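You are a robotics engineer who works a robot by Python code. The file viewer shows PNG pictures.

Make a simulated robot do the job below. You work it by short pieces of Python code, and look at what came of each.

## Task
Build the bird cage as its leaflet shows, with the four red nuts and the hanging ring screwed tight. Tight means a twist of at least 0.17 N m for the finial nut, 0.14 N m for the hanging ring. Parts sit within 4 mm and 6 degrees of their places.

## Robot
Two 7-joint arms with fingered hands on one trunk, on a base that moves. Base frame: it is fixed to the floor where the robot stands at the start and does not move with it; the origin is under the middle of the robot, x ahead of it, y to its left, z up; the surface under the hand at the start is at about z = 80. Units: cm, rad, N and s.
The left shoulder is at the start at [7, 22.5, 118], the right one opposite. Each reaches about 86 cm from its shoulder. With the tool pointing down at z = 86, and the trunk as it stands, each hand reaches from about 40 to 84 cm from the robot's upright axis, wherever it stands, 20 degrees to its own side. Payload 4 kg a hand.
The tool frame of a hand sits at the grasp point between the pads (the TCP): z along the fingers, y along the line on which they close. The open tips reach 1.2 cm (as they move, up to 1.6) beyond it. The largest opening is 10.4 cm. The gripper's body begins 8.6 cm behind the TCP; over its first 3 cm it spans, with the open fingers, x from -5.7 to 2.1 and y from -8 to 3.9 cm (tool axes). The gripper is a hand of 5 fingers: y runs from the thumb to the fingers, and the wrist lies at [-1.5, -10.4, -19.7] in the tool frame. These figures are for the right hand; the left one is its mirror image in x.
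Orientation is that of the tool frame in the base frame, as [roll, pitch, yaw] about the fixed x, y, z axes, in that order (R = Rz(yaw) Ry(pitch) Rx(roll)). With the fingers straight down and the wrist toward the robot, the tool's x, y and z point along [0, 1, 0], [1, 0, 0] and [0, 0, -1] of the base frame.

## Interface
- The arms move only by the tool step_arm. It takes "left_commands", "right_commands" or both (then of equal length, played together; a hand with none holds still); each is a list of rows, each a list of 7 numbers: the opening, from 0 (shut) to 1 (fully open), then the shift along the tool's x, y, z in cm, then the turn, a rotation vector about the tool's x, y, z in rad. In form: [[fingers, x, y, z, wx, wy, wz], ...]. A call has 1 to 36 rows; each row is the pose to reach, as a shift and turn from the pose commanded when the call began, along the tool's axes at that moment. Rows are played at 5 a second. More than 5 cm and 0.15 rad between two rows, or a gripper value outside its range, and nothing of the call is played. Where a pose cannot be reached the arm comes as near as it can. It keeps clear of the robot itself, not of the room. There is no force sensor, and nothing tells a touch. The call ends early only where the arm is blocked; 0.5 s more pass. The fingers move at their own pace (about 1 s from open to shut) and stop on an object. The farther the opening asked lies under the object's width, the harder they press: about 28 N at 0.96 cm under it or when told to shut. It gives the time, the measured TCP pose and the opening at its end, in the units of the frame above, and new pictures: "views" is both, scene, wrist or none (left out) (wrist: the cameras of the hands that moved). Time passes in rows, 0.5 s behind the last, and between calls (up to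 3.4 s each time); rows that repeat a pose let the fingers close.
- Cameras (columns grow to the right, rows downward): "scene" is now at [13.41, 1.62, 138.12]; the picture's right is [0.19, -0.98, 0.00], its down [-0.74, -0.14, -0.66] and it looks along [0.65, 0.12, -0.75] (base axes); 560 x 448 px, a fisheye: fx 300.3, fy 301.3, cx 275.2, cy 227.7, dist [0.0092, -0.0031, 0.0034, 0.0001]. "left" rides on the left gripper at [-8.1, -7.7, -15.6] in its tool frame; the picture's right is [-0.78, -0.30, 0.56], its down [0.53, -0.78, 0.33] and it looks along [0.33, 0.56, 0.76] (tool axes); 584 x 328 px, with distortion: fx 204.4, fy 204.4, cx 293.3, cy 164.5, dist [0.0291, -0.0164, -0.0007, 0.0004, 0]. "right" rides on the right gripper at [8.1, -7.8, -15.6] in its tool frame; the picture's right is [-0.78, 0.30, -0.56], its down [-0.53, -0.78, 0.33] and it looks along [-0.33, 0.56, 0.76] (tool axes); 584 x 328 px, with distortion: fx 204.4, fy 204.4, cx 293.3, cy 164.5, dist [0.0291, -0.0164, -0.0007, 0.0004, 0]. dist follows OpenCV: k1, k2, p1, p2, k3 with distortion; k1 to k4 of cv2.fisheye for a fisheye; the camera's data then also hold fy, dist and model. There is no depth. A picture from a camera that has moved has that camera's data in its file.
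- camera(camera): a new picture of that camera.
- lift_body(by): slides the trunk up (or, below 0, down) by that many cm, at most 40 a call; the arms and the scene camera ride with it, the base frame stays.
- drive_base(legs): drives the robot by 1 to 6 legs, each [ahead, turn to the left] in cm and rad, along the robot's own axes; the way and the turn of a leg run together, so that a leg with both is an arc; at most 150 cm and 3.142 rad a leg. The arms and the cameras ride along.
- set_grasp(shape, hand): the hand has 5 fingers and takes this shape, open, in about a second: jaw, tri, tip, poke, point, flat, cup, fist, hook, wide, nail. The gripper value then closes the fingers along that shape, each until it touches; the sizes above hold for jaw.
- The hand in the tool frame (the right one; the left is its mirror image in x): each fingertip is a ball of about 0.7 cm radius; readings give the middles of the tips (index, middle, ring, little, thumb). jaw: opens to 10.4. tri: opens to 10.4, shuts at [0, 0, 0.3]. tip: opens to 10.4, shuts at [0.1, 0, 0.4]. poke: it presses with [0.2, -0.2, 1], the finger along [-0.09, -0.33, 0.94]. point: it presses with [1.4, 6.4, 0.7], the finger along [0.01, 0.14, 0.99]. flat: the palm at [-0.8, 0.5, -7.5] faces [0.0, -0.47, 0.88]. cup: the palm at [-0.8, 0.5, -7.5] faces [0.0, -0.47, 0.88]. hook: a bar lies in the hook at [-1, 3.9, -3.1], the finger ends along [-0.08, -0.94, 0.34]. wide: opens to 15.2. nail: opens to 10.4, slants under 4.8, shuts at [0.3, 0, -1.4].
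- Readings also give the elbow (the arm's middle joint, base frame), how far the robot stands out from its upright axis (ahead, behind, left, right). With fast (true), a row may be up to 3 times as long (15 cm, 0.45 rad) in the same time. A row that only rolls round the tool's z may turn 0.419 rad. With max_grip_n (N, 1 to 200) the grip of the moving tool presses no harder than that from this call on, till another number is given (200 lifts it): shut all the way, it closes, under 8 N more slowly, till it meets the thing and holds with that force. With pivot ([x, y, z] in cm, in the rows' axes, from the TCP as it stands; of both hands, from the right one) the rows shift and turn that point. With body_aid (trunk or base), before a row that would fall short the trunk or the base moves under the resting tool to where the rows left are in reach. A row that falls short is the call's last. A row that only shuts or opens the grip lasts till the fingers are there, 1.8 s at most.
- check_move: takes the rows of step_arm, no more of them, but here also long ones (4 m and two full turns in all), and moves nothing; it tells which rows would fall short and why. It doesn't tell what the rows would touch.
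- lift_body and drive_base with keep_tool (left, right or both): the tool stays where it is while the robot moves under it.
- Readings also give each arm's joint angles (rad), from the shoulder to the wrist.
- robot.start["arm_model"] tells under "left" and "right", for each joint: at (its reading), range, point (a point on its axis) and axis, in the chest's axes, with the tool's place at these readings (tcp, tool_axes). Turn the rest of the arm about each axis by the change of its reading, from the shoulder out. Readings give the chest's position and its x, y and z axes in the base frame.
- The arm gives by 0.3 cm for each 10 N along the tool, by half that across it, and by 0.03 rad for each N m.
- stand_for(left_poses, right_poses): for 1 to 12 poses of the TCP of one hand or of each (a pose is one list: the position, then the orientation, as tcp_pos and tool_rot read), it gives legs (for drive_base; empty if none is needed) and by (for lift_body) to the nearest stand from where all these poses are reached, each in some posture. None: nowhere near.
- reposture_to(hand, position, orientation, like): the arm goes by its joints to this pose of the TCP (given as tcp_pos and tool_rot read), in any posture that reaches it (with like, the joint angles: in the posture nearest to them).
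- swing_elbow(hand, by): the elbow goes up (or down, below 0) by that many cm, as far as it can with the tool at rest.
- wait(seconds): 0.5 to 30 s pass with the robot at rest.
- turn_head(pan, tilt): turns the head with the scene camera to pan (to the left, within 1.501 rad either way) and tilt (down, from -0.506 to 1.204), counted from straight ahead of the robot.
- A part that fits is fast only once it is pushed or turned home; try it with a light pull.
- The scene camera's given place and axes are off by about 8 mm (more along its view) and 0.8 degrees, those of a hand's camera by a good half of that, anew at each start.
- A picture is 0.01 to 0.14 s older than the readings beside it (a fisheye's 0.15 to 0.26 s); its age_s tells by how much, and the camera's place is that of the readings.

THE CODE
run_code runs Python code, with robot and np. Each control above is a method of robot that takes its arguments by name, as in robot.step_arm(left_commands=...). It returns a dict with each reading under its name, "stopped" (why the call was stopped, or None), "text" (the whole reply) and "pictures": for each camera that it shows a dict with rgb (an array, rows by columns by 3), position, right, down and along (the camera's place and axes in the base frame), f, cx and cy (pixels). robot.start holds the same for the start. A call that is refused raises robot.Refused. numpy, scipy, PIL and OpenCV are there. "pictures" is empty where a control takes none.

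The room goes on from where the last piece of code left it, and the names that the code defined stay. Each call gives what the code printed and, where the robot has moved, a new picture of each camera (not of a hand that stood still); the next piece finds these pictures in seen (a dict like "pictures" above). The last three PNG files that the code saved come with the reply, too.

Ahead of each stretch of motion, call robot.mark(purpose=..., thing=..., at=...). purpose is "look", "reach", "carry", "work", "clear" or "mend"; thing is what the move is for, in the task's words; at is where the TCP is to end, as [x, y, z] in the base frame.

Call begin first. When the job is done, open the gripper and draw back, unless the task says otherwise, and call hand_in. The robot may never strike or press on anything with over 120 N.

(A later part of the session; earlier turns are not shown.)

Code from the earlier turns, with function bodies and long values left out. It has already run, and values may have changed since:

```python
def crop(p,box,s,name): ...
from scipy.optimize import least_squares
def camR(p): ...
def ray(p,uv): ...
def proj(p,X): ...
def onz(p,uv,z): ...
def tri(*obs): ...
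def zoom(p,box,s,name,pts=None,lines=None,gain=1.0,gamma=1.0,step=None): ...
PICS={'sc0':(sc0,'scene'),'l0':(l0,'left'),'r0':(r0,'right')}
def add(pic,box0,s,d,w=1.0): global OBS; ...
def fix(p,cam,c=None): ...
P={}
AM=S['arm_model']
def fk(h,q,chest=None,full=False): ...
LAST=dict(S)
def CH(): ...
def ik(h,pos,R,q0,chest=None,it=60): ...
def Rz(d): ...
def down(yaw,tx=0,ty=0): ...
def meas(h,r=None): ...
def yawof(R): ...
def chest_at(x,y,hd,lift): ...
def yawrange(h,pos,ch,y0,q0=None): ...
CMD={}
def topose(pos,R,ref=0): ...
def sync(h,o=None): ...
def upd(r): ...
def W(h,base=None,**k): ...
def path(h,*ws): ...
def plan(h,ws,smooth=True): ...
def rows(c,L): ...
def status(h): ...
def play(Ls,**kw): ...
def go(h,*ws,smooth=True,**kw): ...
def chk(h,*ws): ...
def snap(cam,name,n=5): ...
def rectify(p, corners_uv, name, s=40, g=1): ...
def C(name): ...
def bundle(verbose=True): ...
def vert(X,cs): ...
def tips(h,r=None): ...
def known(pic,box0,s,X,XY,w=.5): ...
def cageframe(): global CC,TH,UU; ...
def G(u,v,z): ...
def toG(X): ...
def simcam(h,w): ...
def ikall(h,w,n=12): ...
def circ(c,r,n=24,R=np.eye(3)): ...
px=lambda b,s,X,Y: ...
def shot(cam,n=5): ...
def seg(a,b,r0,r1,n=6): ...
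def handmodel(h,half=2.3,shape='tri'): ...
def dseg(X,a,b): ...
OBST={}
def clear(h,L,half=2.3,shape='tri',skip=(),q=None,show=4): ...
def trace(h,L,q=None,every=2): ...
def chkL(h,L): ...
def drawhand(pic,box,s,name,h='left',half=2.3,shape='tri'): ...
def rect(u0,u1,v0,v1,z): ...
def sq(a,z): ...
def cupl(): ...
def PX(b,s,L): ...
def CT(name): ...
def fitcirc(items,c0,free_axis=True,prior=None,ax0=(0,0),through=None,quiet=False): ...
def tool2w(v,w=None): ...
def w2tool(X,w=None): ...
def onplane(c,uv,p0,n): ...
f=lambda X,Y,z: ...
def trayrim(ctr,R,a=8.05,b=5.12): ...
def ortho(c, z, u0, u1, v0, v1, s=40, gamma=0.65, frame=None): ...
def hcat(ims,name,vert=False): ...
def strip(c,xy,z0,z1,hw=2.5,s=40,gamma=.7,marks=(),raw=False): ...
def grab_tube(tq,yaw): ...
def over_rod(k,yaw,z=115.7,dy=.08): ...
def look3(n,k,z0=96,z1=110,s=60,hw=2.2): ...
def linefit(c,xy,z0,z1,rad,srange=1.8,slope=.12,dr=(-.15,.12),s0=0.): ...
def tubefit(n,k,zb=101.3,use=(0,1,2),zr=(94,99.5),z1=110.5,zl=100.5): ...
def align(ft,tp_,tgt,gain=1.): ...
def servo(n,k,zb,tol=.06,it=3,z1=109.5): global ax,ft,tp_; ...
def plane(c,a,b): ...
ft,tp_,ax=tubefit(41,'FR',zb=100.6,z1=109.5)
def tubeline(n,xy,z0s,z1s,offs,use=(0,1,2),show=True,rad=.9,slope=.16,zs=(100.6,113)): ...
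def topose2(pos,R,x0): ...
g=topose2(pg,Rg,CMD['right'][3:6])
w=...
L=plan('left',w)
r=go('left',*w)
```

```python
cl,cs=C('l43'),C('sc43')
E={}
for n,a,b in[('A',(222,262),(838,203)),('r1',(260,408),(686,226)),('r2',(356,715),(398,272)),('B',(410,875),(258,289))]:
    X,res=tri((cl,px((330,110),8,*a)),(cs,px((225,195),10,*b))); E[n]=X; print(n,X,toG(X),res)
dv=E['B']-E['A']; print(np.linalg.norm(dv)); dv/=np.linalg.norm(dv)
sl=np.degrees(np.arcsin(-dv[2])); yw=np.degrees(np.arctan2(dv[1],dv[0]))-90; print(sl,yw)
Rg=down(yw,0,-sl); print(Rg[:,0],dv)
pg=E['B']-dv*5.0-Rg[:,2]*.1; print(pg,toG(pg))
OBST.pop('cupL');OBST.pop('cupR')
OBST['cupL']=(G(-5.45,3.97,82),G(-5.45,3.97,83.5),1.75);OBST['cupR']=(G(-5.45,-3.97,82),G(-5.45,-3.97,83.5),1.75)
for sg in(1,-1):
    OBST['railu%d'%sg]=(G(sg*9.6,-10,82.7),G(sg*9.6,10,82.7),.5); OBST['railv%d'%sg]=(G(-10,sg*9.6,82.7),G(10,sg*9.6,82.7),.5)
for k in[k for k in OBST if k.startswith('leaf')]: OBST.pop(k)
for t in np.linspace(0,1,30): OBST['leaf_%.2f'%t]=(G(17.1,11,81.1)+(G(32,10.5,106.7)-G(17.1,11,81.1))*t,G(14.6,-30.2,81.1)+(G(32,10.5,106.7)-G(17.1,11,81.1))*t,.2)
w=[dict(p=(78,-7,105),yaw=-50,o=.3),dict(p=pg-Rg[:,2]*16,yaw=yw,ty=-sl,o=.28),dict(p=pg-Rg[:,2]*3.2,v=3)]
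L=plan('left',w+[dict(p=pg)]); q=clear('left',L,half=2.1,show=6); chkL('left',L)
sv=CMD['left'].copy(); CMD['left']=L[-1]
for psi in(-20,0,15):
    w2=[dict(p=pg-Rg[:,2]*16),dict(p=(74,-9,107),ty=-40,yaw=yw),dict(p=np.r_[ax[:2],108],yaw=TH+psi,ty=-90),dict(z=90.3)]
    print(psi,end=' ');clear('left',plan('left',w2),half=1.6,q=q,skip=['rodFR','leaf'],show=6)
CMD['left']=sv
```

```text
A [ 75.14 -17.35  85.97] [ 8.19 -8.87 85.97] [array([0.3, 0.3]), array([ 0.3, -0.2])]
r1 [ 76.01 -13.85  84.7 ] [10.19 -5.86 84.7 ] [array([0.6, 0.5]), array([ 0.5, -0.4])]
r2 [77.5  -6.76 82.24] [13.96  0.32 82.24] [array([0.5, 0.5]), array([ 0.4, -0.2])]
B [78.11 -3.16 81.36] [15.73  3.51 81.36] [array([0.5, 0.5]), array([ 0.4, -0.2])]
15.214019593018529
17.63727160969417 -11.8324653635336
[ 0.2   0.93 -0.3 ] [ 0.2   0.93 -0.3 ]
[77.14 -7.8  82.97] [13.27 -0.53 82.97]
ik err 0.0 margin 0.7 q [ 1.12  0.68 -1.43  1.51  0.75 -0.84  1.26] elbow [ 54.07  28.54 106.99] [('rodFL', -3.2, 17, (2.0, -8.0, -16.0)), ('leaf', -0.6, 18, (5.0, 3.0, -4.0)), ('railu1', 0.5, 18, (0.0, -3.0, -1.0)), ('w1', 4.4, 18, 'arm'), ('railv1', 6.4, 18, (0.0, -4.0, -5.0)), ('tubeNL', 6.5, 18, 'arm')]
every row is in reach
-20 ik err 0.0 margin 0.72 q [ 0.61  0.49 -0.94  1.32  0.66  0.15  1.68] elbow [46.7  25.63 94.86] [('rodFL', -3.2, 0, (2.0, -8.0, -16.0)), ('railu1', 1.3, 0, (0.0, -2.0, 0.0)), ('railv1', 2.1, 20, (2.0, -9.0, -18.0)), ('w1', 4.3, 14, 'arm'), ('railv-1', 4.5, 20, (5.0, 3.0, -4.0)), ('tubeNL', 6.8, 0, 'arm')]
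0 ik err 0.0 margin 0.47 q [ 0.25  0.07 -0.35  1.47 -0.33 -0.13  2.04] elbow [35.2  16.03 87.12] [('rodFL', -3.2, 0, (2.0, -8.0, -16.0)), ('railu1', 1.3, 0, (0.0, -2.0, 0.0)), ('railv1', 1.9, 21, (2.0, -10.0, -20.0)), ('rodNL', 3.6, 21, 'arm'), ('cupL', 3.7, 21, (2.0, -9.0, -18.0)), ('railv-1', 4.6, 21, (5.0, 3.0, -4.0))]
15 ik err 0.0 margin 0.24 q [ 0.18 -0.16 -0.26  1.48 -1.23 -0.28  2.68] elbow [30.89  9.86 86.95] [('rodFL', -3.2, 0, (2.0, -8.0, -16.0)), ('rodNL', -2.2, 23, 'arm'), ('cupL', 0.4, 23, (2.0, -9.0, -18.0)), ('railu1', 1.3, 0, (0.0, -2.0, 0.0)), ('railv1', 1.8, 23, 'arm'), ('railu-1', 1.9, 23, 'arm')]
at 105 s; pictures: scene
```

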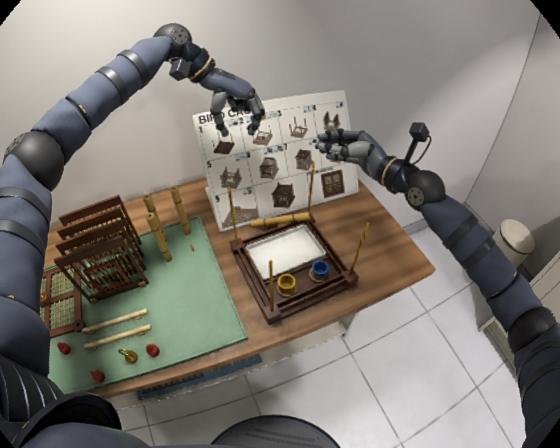

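```python
import inspect
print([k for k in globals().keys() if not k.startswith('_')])
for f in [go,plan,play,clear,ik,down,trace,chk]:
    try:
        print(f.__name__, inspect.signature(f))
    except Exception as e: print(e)
print(CMD)
print(OBST if len(str(OBST))<3000 else str(OBST)[:3000])
snap('scene','sc44'); snap('left','l44'); snap('right','r44')
zoom('sc44',(200,100,460,330),4,'a.png')
zoom('l44',(0,0,584,328),2,'b.png')
zoom('r44',(0,0,584,328),2,'c.png')
```

```text
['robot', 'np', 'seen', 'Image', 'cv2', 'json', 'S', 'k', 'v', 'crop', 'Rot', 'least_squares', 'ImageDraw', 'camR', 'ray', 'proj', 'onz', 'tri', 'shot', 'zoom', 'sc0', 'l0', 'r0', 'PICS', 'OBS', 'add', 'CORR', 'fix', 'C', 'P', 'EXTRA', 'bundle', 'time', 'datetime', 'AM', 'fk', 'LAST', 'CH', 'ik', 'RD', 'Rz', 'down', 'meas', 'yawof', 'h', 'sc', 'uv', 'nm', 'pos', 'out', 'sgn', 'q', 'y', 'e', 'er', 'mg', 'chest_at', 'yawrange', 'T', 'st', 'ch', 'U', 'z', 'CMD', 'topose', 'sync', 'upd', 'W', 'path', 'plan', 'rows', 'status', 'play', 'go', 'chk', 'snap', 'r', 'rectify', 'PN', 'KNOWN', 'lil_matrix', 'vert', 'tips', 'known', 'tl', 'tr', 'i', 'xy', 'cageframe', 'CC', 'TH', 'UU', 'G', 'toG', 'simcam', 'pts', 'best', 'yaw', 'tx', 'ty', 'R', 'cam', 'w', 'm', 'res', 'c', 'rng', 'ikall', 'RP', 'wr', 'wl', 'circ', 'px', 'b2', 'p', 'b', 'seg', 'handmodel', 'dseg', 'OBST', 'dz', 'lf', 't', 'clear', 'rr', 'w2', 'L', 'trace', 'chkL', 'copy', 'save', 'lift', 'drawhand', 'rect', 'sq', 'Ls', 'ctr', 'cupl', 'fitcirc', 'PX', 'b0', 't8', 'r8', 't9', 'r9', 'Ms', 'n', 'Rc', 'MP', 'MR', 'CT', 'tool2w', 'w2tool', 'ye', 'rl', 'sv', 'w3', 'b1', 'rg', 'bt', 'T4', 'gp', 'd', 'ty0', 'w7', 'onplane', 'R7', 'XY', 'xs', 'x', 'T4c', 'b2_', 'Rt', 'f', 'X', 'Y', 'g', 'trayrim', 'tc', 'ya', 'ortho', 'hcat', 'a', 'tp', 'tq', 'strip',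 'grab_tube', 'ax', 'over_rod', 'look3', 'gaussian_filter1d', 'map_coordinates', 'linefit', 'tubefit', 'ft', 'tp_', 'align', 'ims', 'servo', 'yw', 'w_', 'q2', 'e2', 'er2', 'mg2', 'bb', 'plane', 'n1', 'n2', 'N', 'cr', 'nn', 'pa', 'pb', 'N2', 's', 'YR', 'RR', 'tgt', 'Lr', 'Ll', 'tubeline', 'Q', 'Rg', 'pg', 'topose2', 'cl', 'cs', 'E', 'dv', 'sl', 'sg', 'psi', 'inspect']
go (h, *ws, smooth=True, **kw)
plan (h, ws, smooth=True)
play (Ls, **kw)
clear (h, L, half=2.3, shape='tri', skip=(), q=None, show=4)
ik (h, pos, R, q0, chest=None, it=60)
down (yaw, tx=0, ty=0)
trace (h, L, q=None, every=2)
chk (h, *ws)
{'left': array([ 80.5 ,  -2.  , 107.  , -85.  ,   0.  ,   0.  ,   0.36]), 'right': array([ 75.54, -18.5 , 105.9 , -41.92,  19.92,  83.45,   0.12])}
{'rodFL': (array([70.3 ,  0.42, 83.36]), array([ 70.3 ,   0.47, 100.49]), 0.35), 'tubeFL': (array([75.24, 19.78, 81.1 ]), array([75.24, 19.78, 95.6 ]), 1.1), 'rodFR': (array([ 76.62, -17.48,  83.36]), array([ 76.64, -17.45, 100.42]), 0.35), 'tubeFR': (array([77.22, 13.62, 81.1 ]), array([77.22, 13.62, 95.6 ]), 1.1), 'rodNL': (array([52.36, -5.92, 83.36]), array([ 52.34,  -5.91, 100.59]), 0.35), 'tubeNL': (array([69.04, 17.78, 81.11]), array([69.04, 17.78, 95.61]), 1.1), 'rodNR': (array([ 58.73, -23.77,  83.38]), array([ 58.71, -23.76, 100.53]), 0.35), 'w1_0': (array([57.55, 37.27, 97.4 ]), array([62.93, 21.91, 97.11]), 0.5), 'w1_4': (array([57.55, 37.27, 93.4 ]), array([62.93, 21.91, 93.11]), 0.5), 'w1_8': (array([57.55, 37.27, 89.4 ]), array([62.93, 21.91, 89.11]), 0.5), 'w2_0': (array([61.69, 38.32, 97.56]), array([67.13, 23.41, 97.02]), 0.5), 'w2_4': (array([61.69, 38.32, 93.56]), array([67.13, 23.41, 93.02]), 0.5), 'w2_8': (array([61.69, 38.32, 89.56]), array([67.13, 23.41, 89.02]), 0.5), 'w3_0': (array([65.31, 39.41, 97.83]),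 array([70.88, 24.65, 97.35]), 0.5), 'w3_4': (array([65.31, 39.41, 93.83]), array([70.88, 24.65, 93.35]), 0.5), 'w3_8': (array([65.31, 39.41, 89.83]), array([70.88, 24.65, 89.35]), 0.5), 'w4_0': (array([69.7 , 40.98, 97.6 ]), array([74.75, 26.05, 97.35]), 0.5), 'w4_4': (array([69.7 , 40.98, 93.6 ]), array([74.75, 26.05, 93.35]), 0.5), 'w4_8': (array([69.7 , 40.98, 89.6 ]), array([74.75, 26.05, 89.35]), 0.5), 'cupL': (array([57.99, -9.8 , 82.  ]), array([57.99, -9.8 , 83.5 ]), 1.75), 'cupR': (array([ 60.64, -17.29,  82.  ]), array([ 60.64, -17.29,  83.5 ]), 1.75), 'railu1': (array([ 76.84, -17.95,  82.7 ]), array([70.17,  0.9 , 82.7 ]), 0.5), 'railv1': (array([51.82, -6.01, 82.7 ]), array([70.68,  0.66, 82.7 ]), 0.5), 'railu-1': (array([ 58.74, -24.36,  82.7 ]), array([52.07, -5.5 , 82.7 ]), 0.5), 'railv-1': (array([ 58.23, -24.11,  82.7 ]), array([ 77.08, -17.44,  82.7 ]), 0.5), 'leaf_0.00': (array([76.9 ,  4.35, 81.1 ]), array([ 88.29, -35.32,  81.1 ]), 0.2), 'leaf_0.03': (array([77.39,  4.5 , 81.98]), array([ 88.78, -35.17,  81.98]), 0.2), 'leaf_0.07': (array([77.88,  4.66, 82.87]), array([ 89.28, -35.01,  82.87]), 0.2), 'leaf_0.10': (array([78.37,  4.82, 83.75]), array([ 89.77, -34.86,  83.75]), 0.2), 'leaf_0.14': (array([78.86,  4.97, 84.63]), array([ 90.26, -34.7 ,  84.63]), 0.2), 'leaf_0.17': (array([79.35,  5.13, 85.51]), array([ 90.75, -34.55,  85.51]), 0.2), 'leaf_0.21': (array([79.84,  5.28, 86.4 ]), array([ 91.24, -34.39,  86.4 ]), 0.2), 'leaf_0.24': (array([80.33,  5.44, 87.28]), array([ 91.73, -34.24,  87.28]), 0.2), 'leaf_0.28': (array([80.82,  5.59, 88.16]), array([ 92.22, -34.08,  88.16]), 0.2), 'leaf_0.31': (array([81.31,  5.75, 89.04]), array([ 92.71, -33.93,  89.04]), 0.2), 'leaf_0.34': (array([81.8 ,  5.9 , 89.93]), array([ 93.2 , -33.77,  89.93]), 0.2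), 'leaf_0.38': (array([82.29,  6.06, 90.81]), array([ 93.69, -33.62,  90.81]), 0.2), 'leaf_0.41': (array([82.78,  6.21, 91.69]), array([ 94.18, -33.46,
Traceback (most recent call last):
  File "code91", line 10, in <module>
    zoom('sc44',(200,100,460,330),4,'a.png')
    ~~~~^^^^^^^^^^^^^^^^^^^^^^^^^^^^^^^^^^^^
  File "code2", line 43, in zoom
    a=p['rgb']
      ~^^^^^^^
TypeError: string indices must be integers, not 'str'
at 105 s; pictures: none, as the robot has not moved
```

```python
print(list(PICS.keys())[-12:])
zoom(C('sc44'),(200,100,460,330),4,'a.png')
zoom(C('l44'),(0,0,584,328),2,'b.png')
zoom(C('r44'),(0,0,584,328),2,'c.png')
```

```text
<lambda> (b, s, X, Y)
['l41', 'r41', 'sc41', 'l42', 'r42', 'sc42', 'l43', 'r43', 'sc43', 'sc44', 'l44', 'r44']
at 105 s; pictures: a.png, b.png, c.png
```

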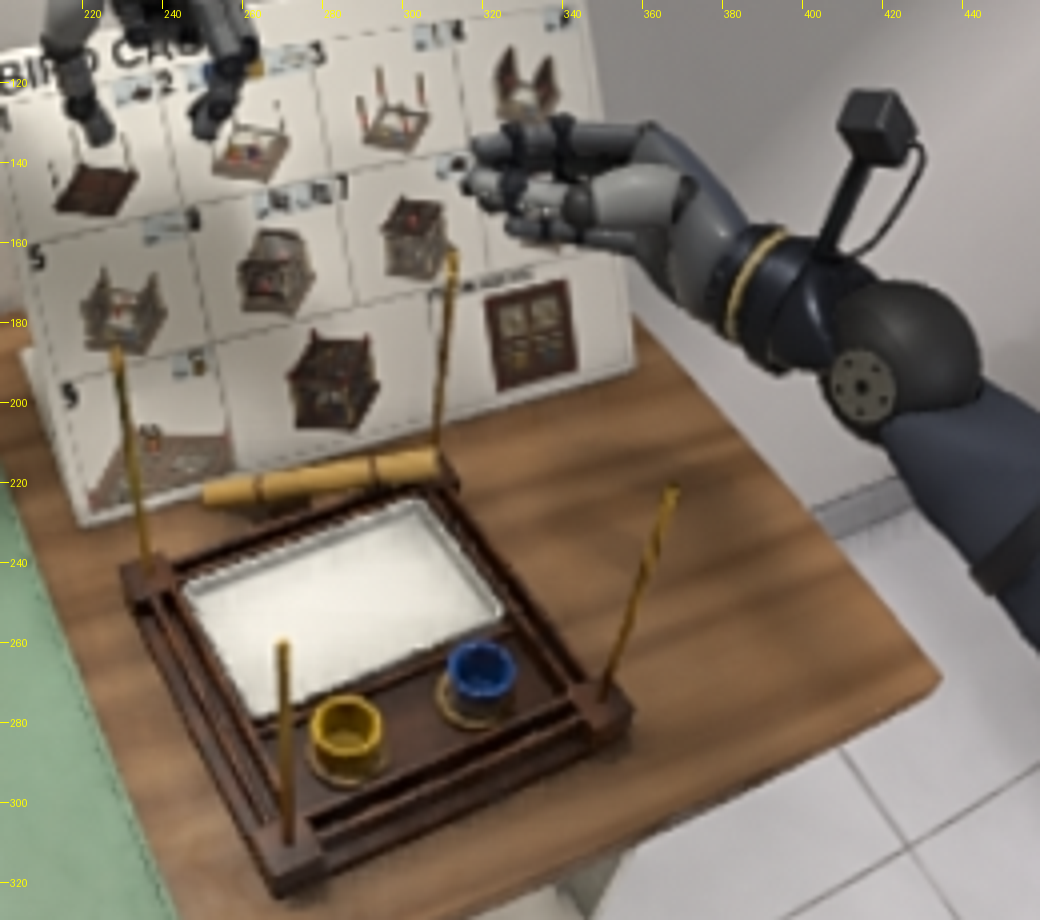

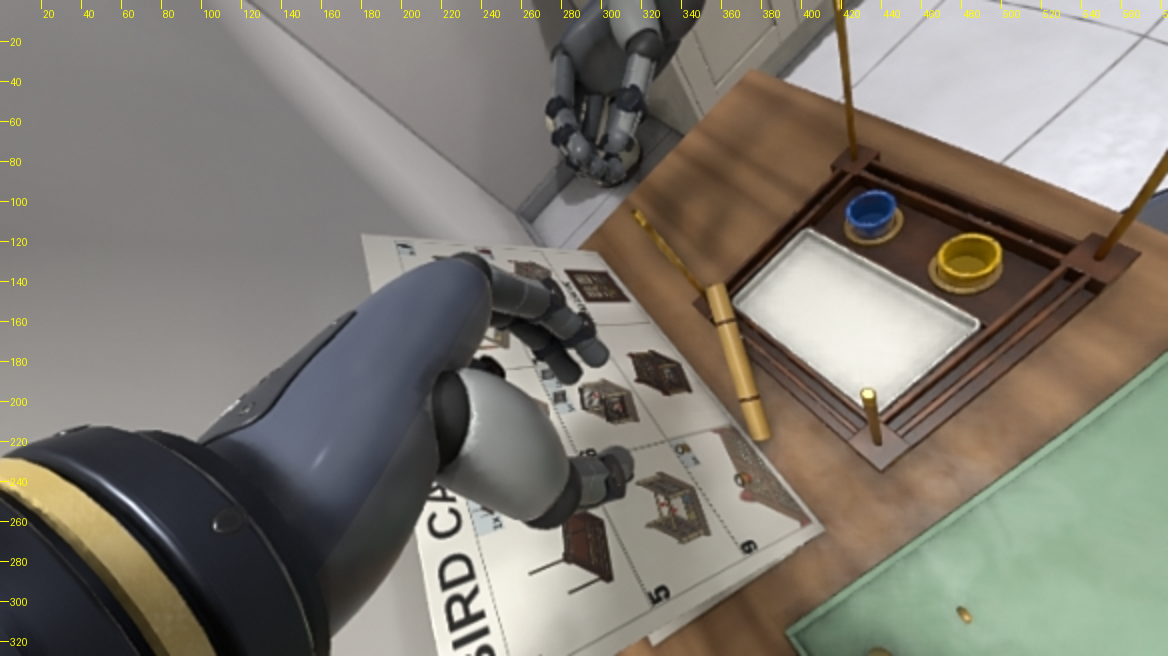

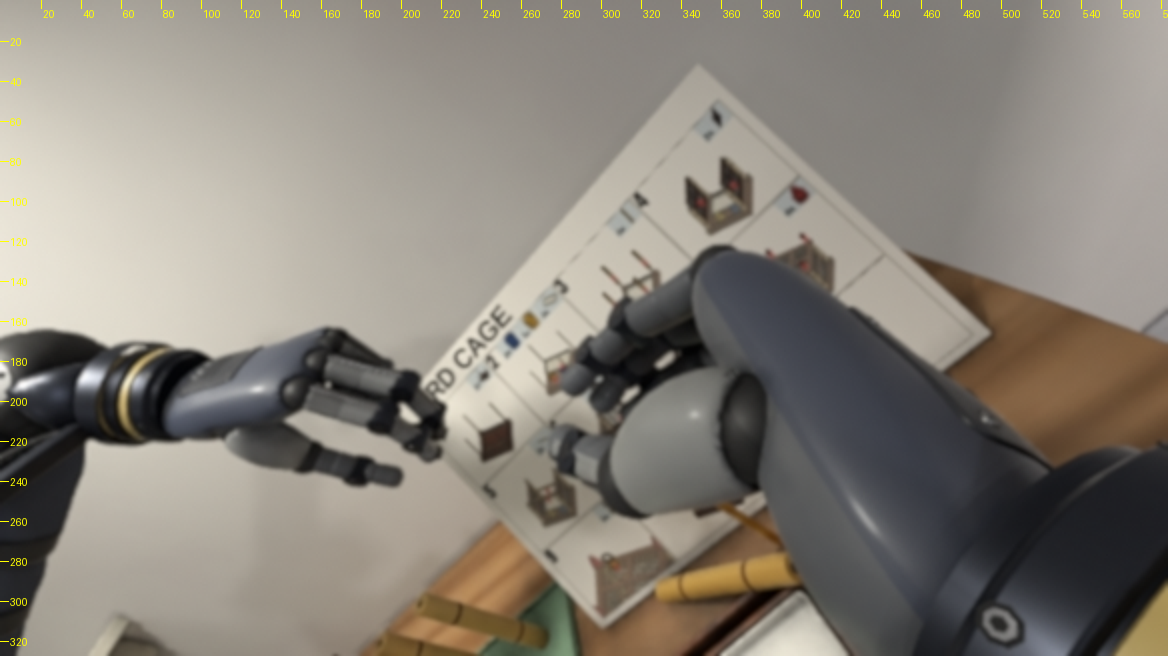

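```python
np.set_printoptions(precision=2,suppress=True,linewidth=150)
hm=handmodel('left',1.5,'tri')
for m_ in (hm.items() if isinstance(hm,dict) else hm): print(m_)
print(tips('left'))
print(LAST.keys() if isinstance(LAST,dict) else LAST)
print(LAST['text'] if 'text' in LAST else '')
print(E)
for n in ['l44','r44','sc44']: print(n,C(n)['position'])
Es=np.array([E[k] for k in E])
zoom(C('l44'),(330,125,410,235),9,'a.png',pts=None)
zoom(C('sc44'),(235,195,325,245),12,'b.png')
zoom(C('r44'),(310,240,420,328),9,'c.png')
print([proj(C(n),Es) for n in ['l44','sc44','r44']])
```

```text
[ 0.  -1.5  0.3  0.8]
[ 0.   -2.1  -0.95  0.9 ]
[ 0.  -2.7 -2.2  1. ]
[ 0.  -2.7 -2.2  1. ]
[ 0.   -3.3  -3.47  1.17]
[ 0.   -3.9  -4.73  1.33]
[ 0.  -4.5 -6.   1.5]
[ 0.  -4.5 -6.   1.5]
[ 0.   -5.   -7.33  1.67]
[ 0.   -5.5  -8.67  1.83]
[  0.  -6. -10.   2.]
[-0.9  1.5  0.4  0.7]
[-0.9   2.   -0.9   0.75]
[-0.9  2.5 -2.2  0.8]
[-0.9   3.   -3.5   0.85]
[-0.9   3.   -3.5   0.85]
[-1.    2.83 -5.    0.93]
[-1.1   2.67 -6.5   1.02]
[-1.2  2.5 -8.   1.1]
[0.9 1.5 0.4 0.7]
[ 0.9   2.   -0.9   0.75]
[ 0.9  2.5 -2.2  0.8]
[ 0.9   3.   -3.5   0.85]
[ 0.9   3.   -3.5   0.85]
[ 0.83  2.83 -5.    0.93]
[ 0.77  2.67 -6.5   1.02]
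[ 0.7  2.5 -8.   1.1]
[ 2.8  3.  -4.5  0.9]
[ 2.8   2.75 -6.25  1.  ]
[ 2.8  2.5 -8.   1.1]
[ 2.3 -0.7 -5.6  0.8]
[ 2.55  1.15 -5.05  0.85]
[ 2.8  3.  -4.5  0.9]
[ 4.6  3.  -4.5  0.9]
[ 4.6   2.75 -6.25  1.  ]
[ 4.6  2.5 -8.   1.1]
[ 4.1 -0.7 -5.6  0.8]
[ 4.35  1.15 -5.05  0.85]
[ 4.6  3.  -4.5  0.9]
[-0.5  2.  -8.5  1.6]
[-0.34  0.5  -9.3   1.76]
[ -0.18  -1.   -10.1    1.92]
[ -0.02  -2.5  -10.9    2.08]
[  0.14  -4.   -11.7    2.24]
[  0.3  -5.5 -12.5   2.4]
[ 1.8  2.  -8.5  1.6]
[ 1.78  0.5  -9.3   1.76]
[  1.75  -1.   -10.1    1.92]
[  1.73  -2.5  -10.9    2.08]
[  1.7   -4.   -11.7    2.24]
[  1.68  -5.5  -12.5    2.4 ]
[ 4.1  2.  -8.5  1.6]
[ 3.89  0.5  -9.3   1.76]
[  3.68  -1.   -10.1    1.92]
[  3.48  -2.5  -10.9    2.08]
[  3.27  -4.   -11.7    2.24]
[  3.06  -5.5  -12.5    2.4 ]
[  1.5  -6.5 -14.3   3.3]
[  1.5   -7.8  -16.1    3.43]
[  1.5   -9.1  -17.9    3.57]
[  1.5 -10.4 -19.7   3.7]
[ -1.   -7.7 -16.5   0.8]
[ -2.42  -7.7  -16.56   0.8 ]
[ -3.84  -7.7  -16.62   0.8 ]
[ -5.26  -7.7  -16.68   0.8 ]
[ -6.68  -7.7  -16.74   0.8 ]
[ -8.1  -7.7 -16.8   0.8]
[ -8.6  -8.4 -16.6   2.4]
[[ 79.74  -4.54 106.6 ]
 [ 81.55  -4.44 106.6 ]
 [ 82.96  -0.88 112.57]
 [ 84.08  -0.69 113.18]
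 [ 80.24   0.79 106.69]]
dict_keys(['stopped', 'text', 'time_s', 'left_tcp_pos', 'left_tool_rot', 'left_opening', 'left_shape', 'left_fingertips', 'left_joint angles', 'left_elbow', 'right_tcp_pos', 'right_tool_rot', 'right_opening', 'right_shape', 'right_fingertips', 'right_joint angles', 'right_elbow', 'trunk travel left (down, up)', 'robot x, y, heading', 'stands out', 'chest position', 'chest axes', 'head pan, tilt', 'pictures', 'arm_model', "left joints allow a turn about the tool's z of", "right joints allow a turn about the tool's z of"])
time_s: 104.6
left_tcp_pos: [80.45, -1.87, 106.98]
left_tool_rot: [3.136, 0.002, 0.086]
left_opening: 3.85
left_shape: tri
left_fingertips: [[-0.94, 2.6, 0.4], [0.88, 2.65, 0.39], [2.57, -0.74, -5.6], [3.71, -0.83, -6.21], [0.02, -2.67, 0.28]]
left_joint angles: [1.607, 0.649, -1.353, 1.066, 1.93, -1.323, -0.778]
left_elbow: [56.75, 27.05, 120.17]
right_tcp_pos: [75.57, -18.62, 106.08]
right_tool_rot: [-2.812, -1.458, 0.859]
right_opening: 1.08
right_shape: jaw
right_fingertips: [[0.67, 1.3, 0.41], [-1.11, 1.35, 0.46], [-2.72, 1.31, -0.03], [-4.21, 1.6, -1.17], [-0.03, -1.36, 0.35]]
right_joint angles: [0.918, 0.489, -0.941, 1.539, -2.018, 0.333, -1.749]
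right_elbow: [30.75, -46.16, 101.54]
left joints allow a turn about the tool's z of: [0.524, -3.142]
trunk travel left (down, up): [-67.7, 26.3]
robot x, y, heading: [11.97, -2.0, -0.306]
stands out: [72.2, 27.0, 47.9, 44.6]
chest position: [11.72, -1.79, 118.55]
chest axes: [[0.9542, -0.2991, 0.0001], [0.2991, 0.9542, 0.0001], [-0.0002, 0.0, 1.0]]
head pan, tilt: [0.188, 0.846]
{'A': array([ 75.14, -17.35,  85.97]), 'r1': array([ 76.01, -13.85,  84.7 ]), 'r2': array([77.5 , -6.76, 82.24]), 'B': array([78.11, -3.16, 81.36])}
l44 [ 71.84   4.97 122.68]
r44 [ 64.23 -29.   115.62]
sc44 [ 25.3   -3.94 137.93]
[array([[357.59, 142.53],
       [362.6 , 161.03],
       [374.51, 199.4 ],
       [381.23, 219.42]]), array([[308.57, 214.57],
       [293.59, 216.72],
       [264.74, 221.45],
       [250.73, 223.2 ]]), array([[396.1 , 284.43],
       [375.47, 287.05],
       [343.99, 292.69],
       [330.35, 295.31]])]
at 105 s; pictures: a.png, b.png, c.png
```

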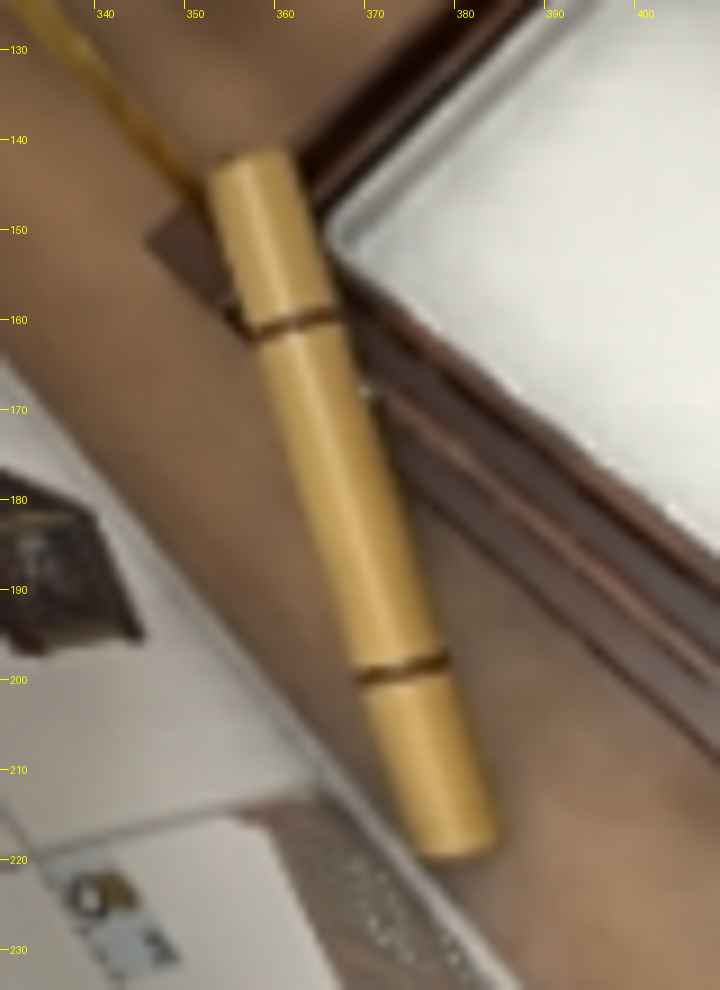

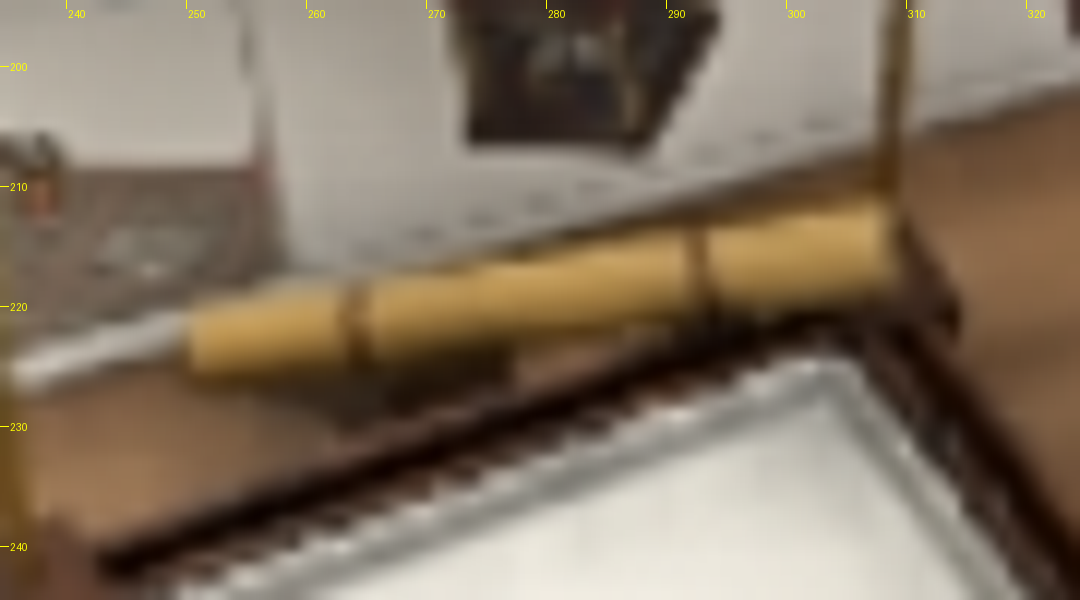

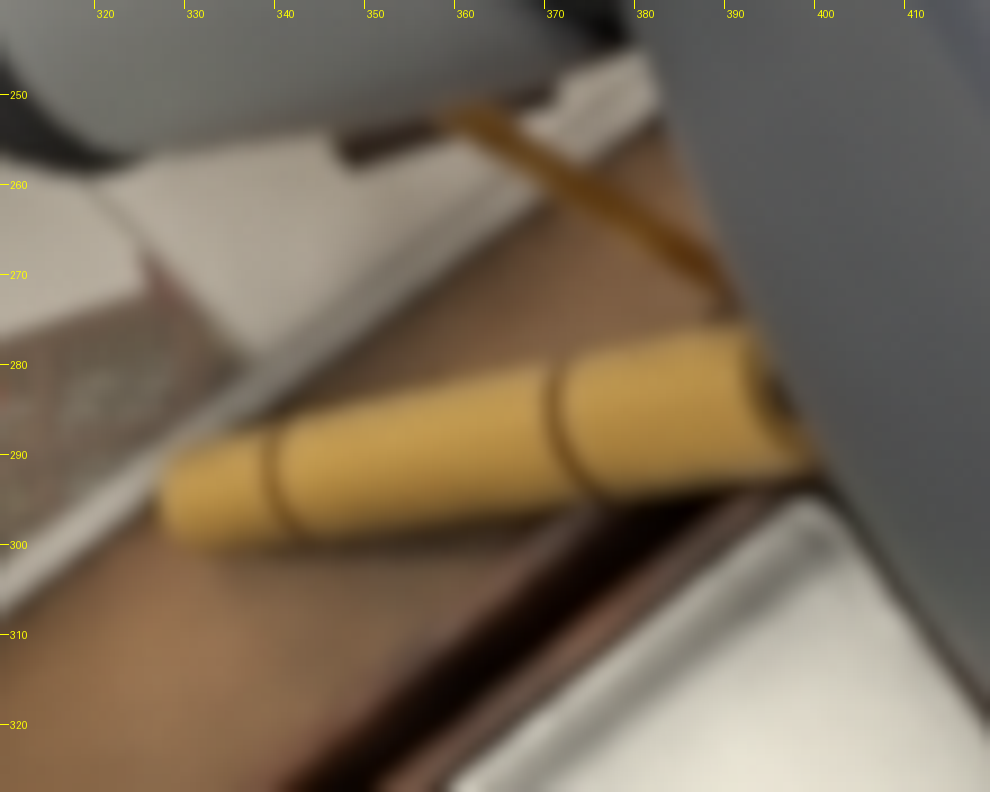

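```python
ob={'l44':((330,125),9,dict(A=(250,162),r1=(295,325),r2=(403,668),B=(455,845))),
    'sc44':((235,195),12,dict(A=(890,248),r1=(703,273),r2=(360,328),B=(193,347))),
    'r44':((310,240),9,dict(A=(778,397),r1=(579,438),r2=(290,481),B=(185,500)))}
fr={'A':0,'r1':0.25,'r2':0.75,'B':1}
def resid(x,wc=0):
    A,B=x[:3],x[3:6]; r=[]
    for n,(b0,s,d) in ob.items():
        for k,(X,Y) in d.items():
            r+=list(proj(C(n),np.array([A+(B-A)*fr[k]]))[0]-np.array(px(b0,s,X,Y)))
    r.append((np.linalg.norm(B-A)-15.2)*20)
    ga,gb=np.array(toG(A)),np.array(toG(B))
    d2=np.array([ga[0]-gb[0],A[2]-B[2]]); d2/=np.linalg.norm(d2)
    dist=abs((10.05-gb[0])*d2[1]-(83.15-B[2])*d2[0])
    r+= [wc*(dist-0.9), wc*(B[2]-81.57)]
    return np.array(r)
for wc in (0,10):
    s_=least_squares(resid,np.r_[E['A'],E['B']],args=(wc,))
    print(wc,s_.x,toG(s_.x[:3]),toG(s_.x[3:]),s_.fun.round(1))
    if wc==10: EA,EB=s_.x[:3],s_.x[3:]
dv=(EB-EA)/np.linalg.norm(EB-EA); sl=np.degrees(np.arcsin(-dv[2])); yw=np.degrees(np.arctan2(dv[1],dv[0]))-90
print(dv,sl,yw)
# check the projection of cage features in these views
for n,box,s in (('l44',(320,110,460,240),7),):
    pts=[G(9.5,-9.5,100.55),G(9.5,9.5,100.55),G(9.5,9.5,83.37),G(10.9,10.9,83.37),G(10.9,-10.9,83.37),G(10.05,0,83.15),G(10.05,4,83.15),G(10.05,-4,83.15)]
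    print(proj(C(n),np.array(pts)))
    zoom(C(n),box,s,'a.png')
```

```text
0 [ 75.16 -17.35  86.04  78.14  -3.17  81.46] [ 8.21 -8.87 86.04] [15.75  3.5  81.46] [ 0.1 -0.1  0.6 -0.   0.4  0.3  0.9  1.  -0.1 -0.8  0.4 -0.7  0.1 -1.   0.1 -0.6 -0.2  0.5  0.9 -0.6  0.8 -0.1 -0.1 -0.1 -0.2  0.  -0. ]
10 [ 75.24 -17.41  85.58  78.13  -3.09  81.47] [ 8.27 -8.96 85.58] [15.77  3.57 81.47] [ 0.3  0.9  0.8  0.6  0.6  0.6  1.1  1.4 -0.1  0.2  0.4  0.  -0.1 -0.8 -0.2 -0.6  1.7  0.7  2.2 -0.4  1.   0.1 -0.4  0.1 -0.6  3.8 -1. ]
[ 0.19  0.94 -0.27] 15.70023956002051 -11.3990066859391
[[316.74 105.79]
 [433.44 197.15]
 [438.61 221.39]
 [439.76 234.95]
 [345.94 151.55]
 [387.9  182.63]
 [406.03 198.28]
 [372.1  168.98]]
at 105 s; pictures: a.png
```

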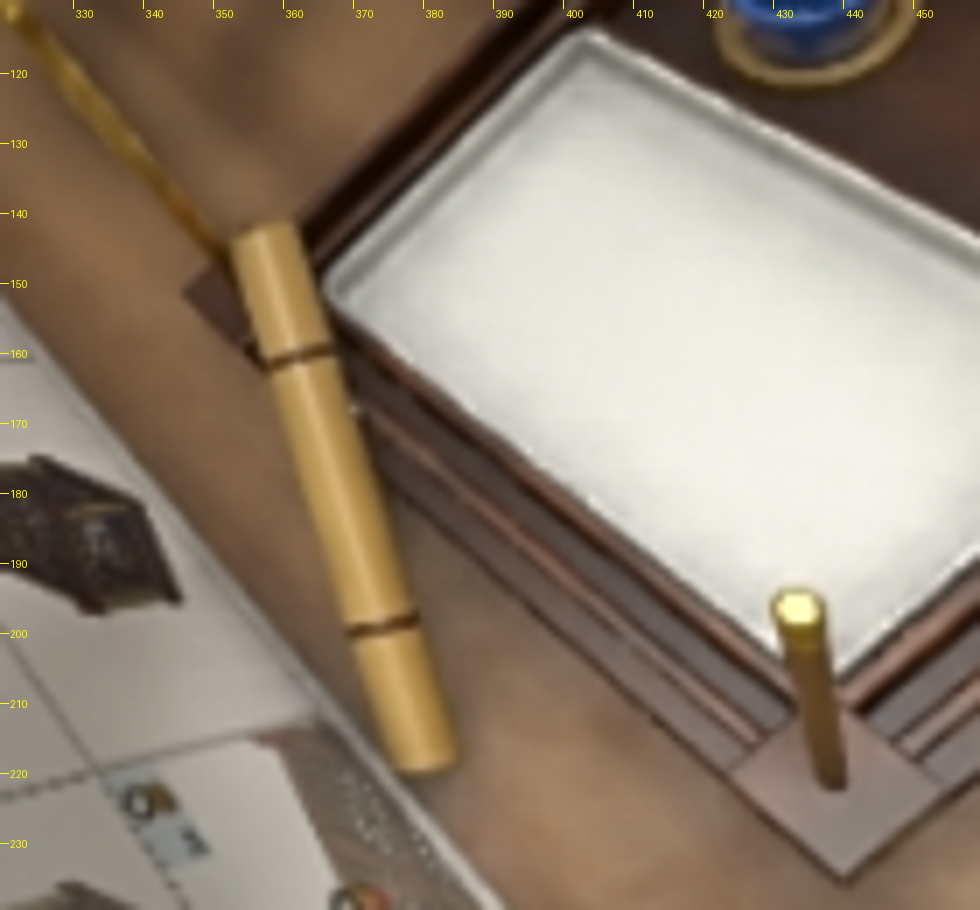

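```python
EA=np.array([75.2,-17.38,85.8]);EB=np.array([78.13,-3.12,81.5])
dv=(EB-EA)/np.linalg.norm(EB-EA); sl=np.degrees(np.arcsin(-dv[2])); yw=np.degrees(np.arctan2(dv[1],dv[0]))-90
# better rail model: top outer edge
OB2=dict(OBST)
OB2['railu1']=(G(9.8,-8,82.9),G(9.8,8,82.9),0.3)
def clr(h,p,R,half,shape='tri',obs=None,top=4):
    obs=obs or OB2
    hm=handmodel(h,half,shape); Wp=p+hm[:,:3]@R.T; out=[]
    for k,(a,b,r) in obs.items():
        ab=b-a; t=np.clip((Wp-a)@ab/(ab@ab),0,1); d=np.linalg.norm(Wp-(a+t[:,None]*ab),axis=1)-r-hm[:,3]
        i=d.argmin(); out.append((round(d[i],2),k.split('_')[0],tuple(hm[i,:3].round(1))))
    out.sort(); seen_=set(); o2=[]
    for o in out:
        if o[1] not in seen_: o2.append(o); seen_.add(o[1])
    return [(float(a),b,[float(x) for x in c]) for a,b,c in o2[:top]]
q0=np.array(LAST['left_joint angles'])
for s in (4.5,5.5,6.5,7.5,9,10.5):
    for ty in (-16,-9,0):
        for tx in (0,):
            p=EB-dv*s; R=down(yw,tx,ty)
            print(s,ty,tx,p,clr('left',p,R,1.35,top=3))
```

```text
4.5 -16 0 [77.26 -7.35 82.77] [(-3.2, 'rodFL', [1.5, -9.1, -17.9]), (-0.74, 'leaf', [4.6, 3.0, -4.5]), (1.14, 'railu1', [0.0, -2.0, -1.0])]
4.5 -9 0 [77.26 -7.35 82.77] [(-1.82, 'rodFL', [1.5, -9.1, -17.9]), (-0.22, 'leaf', [4.6, 3.0, -4.5]), (1.09, 'railu1', [0.0, -2.0, -1.0])]
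4.5 0 0 [77.26 -7.35 82.77] [(0.37, 'leaf', [4.6, 3.0, -4.5]), (0.89, 'rodFL', [1.5, -9.1, -17.9]), (1.02, 'railu1', [0.0, -2.0, -1.0])]
5.5 -16 0 [77.07 -8.29 83.06] [(-2.82, 'rodFL', [1.5, -9.1, -17.9]), (-0.24, 'leaf', [4.6, 3.0, -4.5]), (0.81, 'railu1', [0.0, -2.0, -1.0])]
5.5 -9 0 [77.07 -8.29 83.06] [(-0.9, 'rodFL', [1.5, -9.1, -17.9]), (0.28, 'leaf', [4.6, 3.0, -4.5]), (0.78, 'railu1', [0.0, -2.0, -1.0])]
5.5 0 0 [77.07 -8.29 83.06] [(0.72, 'railu1', [0.0, -2.0, -1.0]), (0.89, 'leaf', [4.6, 3.0, -4.5]), (1.86, 'rodFL', [1.5, -9.1, -17.9])]
6.5 -16 0 [76.88 -9.23 83.34] [(-1.99, 'rodFL', [1.5, -9.1, -17.9]), (0.28, 'leaf', [4.6, 3.0, -4.5]), (0.45, 'railu1', [0.0, -1.4, 0.3])]
6.5 -9 0 [76.88 -9.23 83.34] [(0.05, 'rodFL', [1.5, -9.1, -17.9]), (0.47, 'railu1', [0.0, -1.4, 0.3]), (0.79, 'leaf', [4.6, 3.0, -4.5])]
6.5 0 0 [76.88 -9.23 83.34] [(0.49, 'railu1', [0.0, -1.4, 0.3]), (1.42, 'leaf', [4.6, 3.0, -4.5]), (2.83, 'rodFL', [1.5, -9.1, -17.9])]
7.5 -16 0 [ 76.68 -10.17  83.62] [(-1.08, 'rodFL', [1.5, -9.1, -17.9]), (0.04, 'railu1', [0.0, -1.4, 0.3]), (0.8, 'leaf', [4.6, 3.0, -4.5])]
7.5 -9 0 [ 76.68 -10.17  83.62] [(0.05, 'railu1', [0.0, -1.4, 0.3]), (1.02, 'rodFL', [1.5, -9.1, -17.9]), (1.31, 'leaf', [4.6, 3.0, -4.5])]
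7.5 0 0 [ 76.68 -10.17  83.62] [(0.07, 'railu1', [0.0, -1.4, 0.3]), (1.95, 'leaf', [4.6, 3.0, -4.5]), (3.81, 'rodFL', [1.5, -9.1, -17.9])]
9 -16 0 [ 76.39 -11.57  84.05] [(-0.19, 'railu1', [0.0, -1.4, 0.3]), (0.35, 'rodFL', [1.5, -9.1, -17.9]), (1.59, 'leaf', [4.6, 3.0, -4.5])]
9 -9 0 [ 76.39 -11.57  84.05] [(-0.19, 'railu1', [0.0, -1.4, 0.3]), (2.09, 'leaf', [4.6, 3.0, -4.5]), (2.49, 'rodFL', [1.5, -9.1, -17.9])]
9 0 0 [ 76.39 -11.57  84.05] [(-0.18, 'railu1', [0.0, -1.4, 0.3]), (2.74, 'leaf', [4.6, 3.0, -4.5]), (3.2, 'rodFR', [-1.2, 2.5, -8.0])]
10.5 -16 0 [ 76.1  -12.98  84.47] [(0.26, 'railu1', [0.0, -1.4, 0.3]), (1.81, 'rodFL', [1.5, -9.1, -17.9]), (2.27, 'rodFR', [-0.9, 1.4, 0.4])]
10.5 -9 0 [ 76.1  -12.98  84.47] [(0.24, 'railu1', [0.0, -1.4, 0.3]), (2.29, 'rodFR', [-0.9, 1.4, 0.4]), (2.39, 'railv-1', [-0.9, 1.4, 0.4])]
10.5 0 0 [ 76.1  -12.98  84.47] [(0.23, 'railu1', [0.0, -1.4, 0.3]), (1.81, 'rodFR', [-1.2, 2.5, -8.0]), (2.38, 'railv-1', [-0.9, 1.4, 0.4])]
at 105 s; pictures: none, as the robot has not moved
```

```python
qr=np.array(LAST['right_joint angles'])
print(AM['right'] if False else '')
def camof(h,p,R):
    sx=1 if h=='right' else -1
    cp=np.array([8.1*sx,-7.75,-15.6]); 
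    rt=np.array([-0.78,0.30*sx,-0.56*sx]); dn=np.array([-0.53*sx,-0.78,0.33]); al=np.array([-0.33*sx,0.56,0.76])
    return p+R@cp,R@rt,R@dn,R@al
def pxof(h,p,R,X):
    c,rt,dn,al=camof(h,p,R); d=np.atleast_2d(X)-c
    return np.c_[293.3+204.4*(d@rt)/(d@al),164.5+204.4*(d@dn)/(d@al)]
def hidden(h,p,R,X,half=0.7,shape='jaw'):
    c=camof(h,p,R)[0]; hm=handmodel(h,half,shape)[:-7]; Wp=p+hm[:,:3]@R.T; out=[]
    for x in np.atleast_2d(X):
        ab=x-c; t=np.clip((Wp-c)@ab/(ab@ab),0,1); out.append((np.linalg.norm(Wp-(c+t[:,None]*ab),axis=1)-hm[:,3]).min())
    return np.array(out)
ROD={k:G(u,v,100.55) for k,(u,v) in dict(FL=(9.5,9.5),FR=(9.5,-9.5),NL=(-9.5,9.5),NR=(-9.5,-9.5)).items()}
X=np.array([ROD['FR']+[0,0,12],ROD['FR'],ROD['FR']-[0,0,10],EB-dv*10.5,ROD['FL'],ROD['FL']+[0,0,8],ROD['FL']-[0,0,8],ROD['NL'],ROD['NR']])
res=[]
for cx,cy in ((69,-41),(67,-42),(64,-42)):
  for yaw in (-60,-45,-30,-15):
    for tx in (0,20,40):
        for ty in (45,60,75,90):
            R=down(yaw,tx,ty); p=np.array([cx,cy,106])-R@np.array([8.1,-7.75,-15.6])
            uv=pxof('right',p,R,X); hd=hidden('right',p,R,X)
            al=camof('right',p,R)[3]; fw=((X-np.array([cx,cy,106]))@al)>0
            ok=(uv[:,0]>10)&(uv[:,0]<574)&(uv[:,1]>8)&(uv[:,1]<320)&(hd>0.6)&fw
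            if ok[:7].sum()>=6:
                q,e,er,mg=ik('right',p,R,qr)
                c_=clr('right',p,R,0.7,'jaw',top=1)
                res.append((ok.sum(),cx,cy,yaw,tx,ty,p.round(1),round(e,2),round(er,3),round(mg,2),c_[0][:2],np.linalg.norm(p[:2]-ROD['FR'][:2]).round(1),ok.astype(int),uv[1].round(0)))
for r_ in res: print(r_)
```

```text
(np.int64(7), 69, -41, -45, 40, 75, array([ 76.2, -28. ,  93.8]), np.float64(0.0), np.float64(0.0), np.float64(0.05), (9.09, 'rodFR'), np.float64(10.5), array([1, 1, 1, 1, 1, 1, 1, 0, 0]), array([178., 195.]))
(np.int64(6), 69, -41, -30, 20, 90, array([ 79.3, -27. ,  97.9]), np.float64(0.61), np.float64(0.159), np.float64(0.01), (8.2, 'rodFR'), np.float64(9.9), array([1, 1, 1, 1, 1, 1, 0, 0, 0]), array([216., 241.]))
(np.int64(6), 69, -41, -30, 40, 75, array([ 72.6, -26.6,  93.8]), np.float64(0.47), np.float64(0.122), np.float64(0.01), (8.11, 'rodFR'), np.float64(9.9), array([1, 1, 1, 0, 1, 1, 1, 0, 0]), array([208., 143.]))
(np.int64(7), 69, -41, -15, 20, 75, array([ 74.7, -27.4,  93.7]), np.float64(0.78), np.float64(0.203), np.float64(0.01), (8.37, 'rodFR'), np.float64(10.1), array([1, 1, 1, 1, 1, 1, 1, 0, 0]), array([195., 160.]))
(np.int64(8), 69, -41, -15, 40, 60, array([ 67.8, -29.7,  90.5]), np.float64(1.1), np.float64(0.287), np.float64(0.01), (9.06, 'rodNR'), np.float64(15.0), array([0, 1, 1, 1, 1, 1, 1, 1, 1]), array([183.,  52.]))
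(np.int64(7), 67, -42, -45, 40, 75, array([ 74.2, -29. ,  93.8]), np.float64(0.0), np.float64(0.0), np.float64(0.1), (10.21, 'rodFR'), np.float64(11.8), array([1, 1, 1, 1, 1, 1, 1, 0, 0]), array([182., 181.]))
(np.int64(7), 67, -42, -30, 20, 90, array([ 77.3, -28. ,  97.9]), np.float64(0.34), np.float64(0.089), np.float64(0.01), (8.96, 'rodFR'), np.float64(10.5), array([1, 1, 1, 1, 1, 1, 1, 0, 0]), array([221., 226.]))
(np.int64(7), 67, -42, -30, 40, 75, array([ 70.6, -27.6,  93.8]), np.float64(0.23), np.float64(0.061), np.float64(0.01), (9.88, 'rodFR'), np.float64(11.7), array([1, 1, 1, 0, 1, 1, 1, 1, 0]), array([213., 130.]))
(np.int64(7), 67, -42, -15, 20, 75, array([ 72.7, -28.4,  93.7]), np.float64(0.51), np.float64(0.134), np.float64(0.01), (9.79, 'rodFR'), np.float64(11.6), array([1, 1, 1, 1, 1, 1, 1, 0, 0]), array([201., 147.]))
(np.int64(8), 67, -42, -15, 40, 60, array([ 65.8, -30.7,  90.5]), np.float64(0.71), np.float64(0.186), np.float64(0.01), (8.22, 'rodNR'), np.float64(17.0), array([0, 1, 1, 1, 1, 1, 1, 1, 1]), array([188.,  37.]))
(np.int64(8), 67, -42, -15, 40, 75, array([ 66.7, -27.2,  93.8]), np.float64(0.87), np.float64(0.227), np.float64(0.01), (6.88, 'rodNR'), np.float64(13.8), array([0, 1, 1, 1, 1, 1, 1, 1, 1]), array([245.,  83.]))
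(np.int64(7), 64, -42, -45, 40, 75, array([ 71.2, -29. ,  93.8]), np.float64(0.0), np.float64(0.0), np.float64(0.18), (11.01, 'rodFR'), np.float64(12.7), array([1, 1, 1, 1, 1, 1, 1, 0, 0]), array([192., 159.]))
(np.int64(7), 64, -42, -30, 20, 75, array([ 73. , -30.3,  93.7]), np.float64(0.0), np.float64(0.0), np.float64(0.12), (11.72, 'rodFR'), np.float64(13.3), array([1, 1, 1, 1, 1, 1, 1, 0, 0]), array([176., 176.]))
(np.int64(8), 64, -42, -30, 40, 60, array([ 65.8, -30.8,  90.5]), np.float64(0.0), np.float64(0.0), np.float64(0.13), (8.13, 'rodNR'), np.float64(17.1), array([0, 1, 1, 1, 1, 1, 1, 1, 1]), array([163.,  69.]))
(np.int64(9), 64, -42, -30, 40, 75, array([ 67.6, -27.6,  93.8]), np.float64(0.0), np.float64(0.0), np.float64(0.03), (7.77, 'rodNR'), np.float64(13.5), array([1, 1, 1, 1, 1, 1, 1, 1, 1]), array([223., 110.]))
(np.int64(6), 64, -42, -15, 0, 75, array([ 74.8, -31.5,  94.1]), np.float64(0.0), np.float64(0.0), np.float64(0.05), (12.62, 'rodFR'), np.float64(14.1), array([1, 1, 1, 1, 1, 0, 1, 0, 0]), array([164., 196.]))
(np.int64(7), 64, -42, -15, 0, 90, array([ 75.5, -28.9,  97.9]), np.float64(0.0), np.float64(0.0), np.float64(0.03), (10.0, 'rodFR'), np.float64(11.5), array([1, 1, 1, 1, 1, 1, 1, 0, 0]), array([221., 222.]))
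(np.int64(7), 64, -42, -15, 20, 75, array([ 69.7, -28.4,  93.7]), np.float64(0.16), np.float64(0.041), np.float64(0.01), (9.97, 'rodNR'), np.float64(12.9), array([1, 1, 1, 0, 1, 1, 1, 0, 1]), array([213., 128.]))
(np.int64(8), 64, -42, -15, 40, 60, array([ 62.8, -30.7,  90.5]), np.float64(0.3), np.float64(0.077), np.float64(0.01), (6.52, 'rodNR'), np.float64(19.1), array([0, 1, 1, 1, 1, 1, 1, 1, 1]), array([202.,  13.]))
(np.int64(8), 64, -42, -15, 40, 75, array([ 63.7, -27.2,  93.8]), np.float64(0.4), np.float64(0.103), np.float64(0.01), (4.32, 'rodNR'), np.float64(16.1), array([0, 1, 1, 1, 1, 1, 1, 1, 1]), array([257.,  63.]))
at 105 s; pictures: none, as the robot has not moved
```

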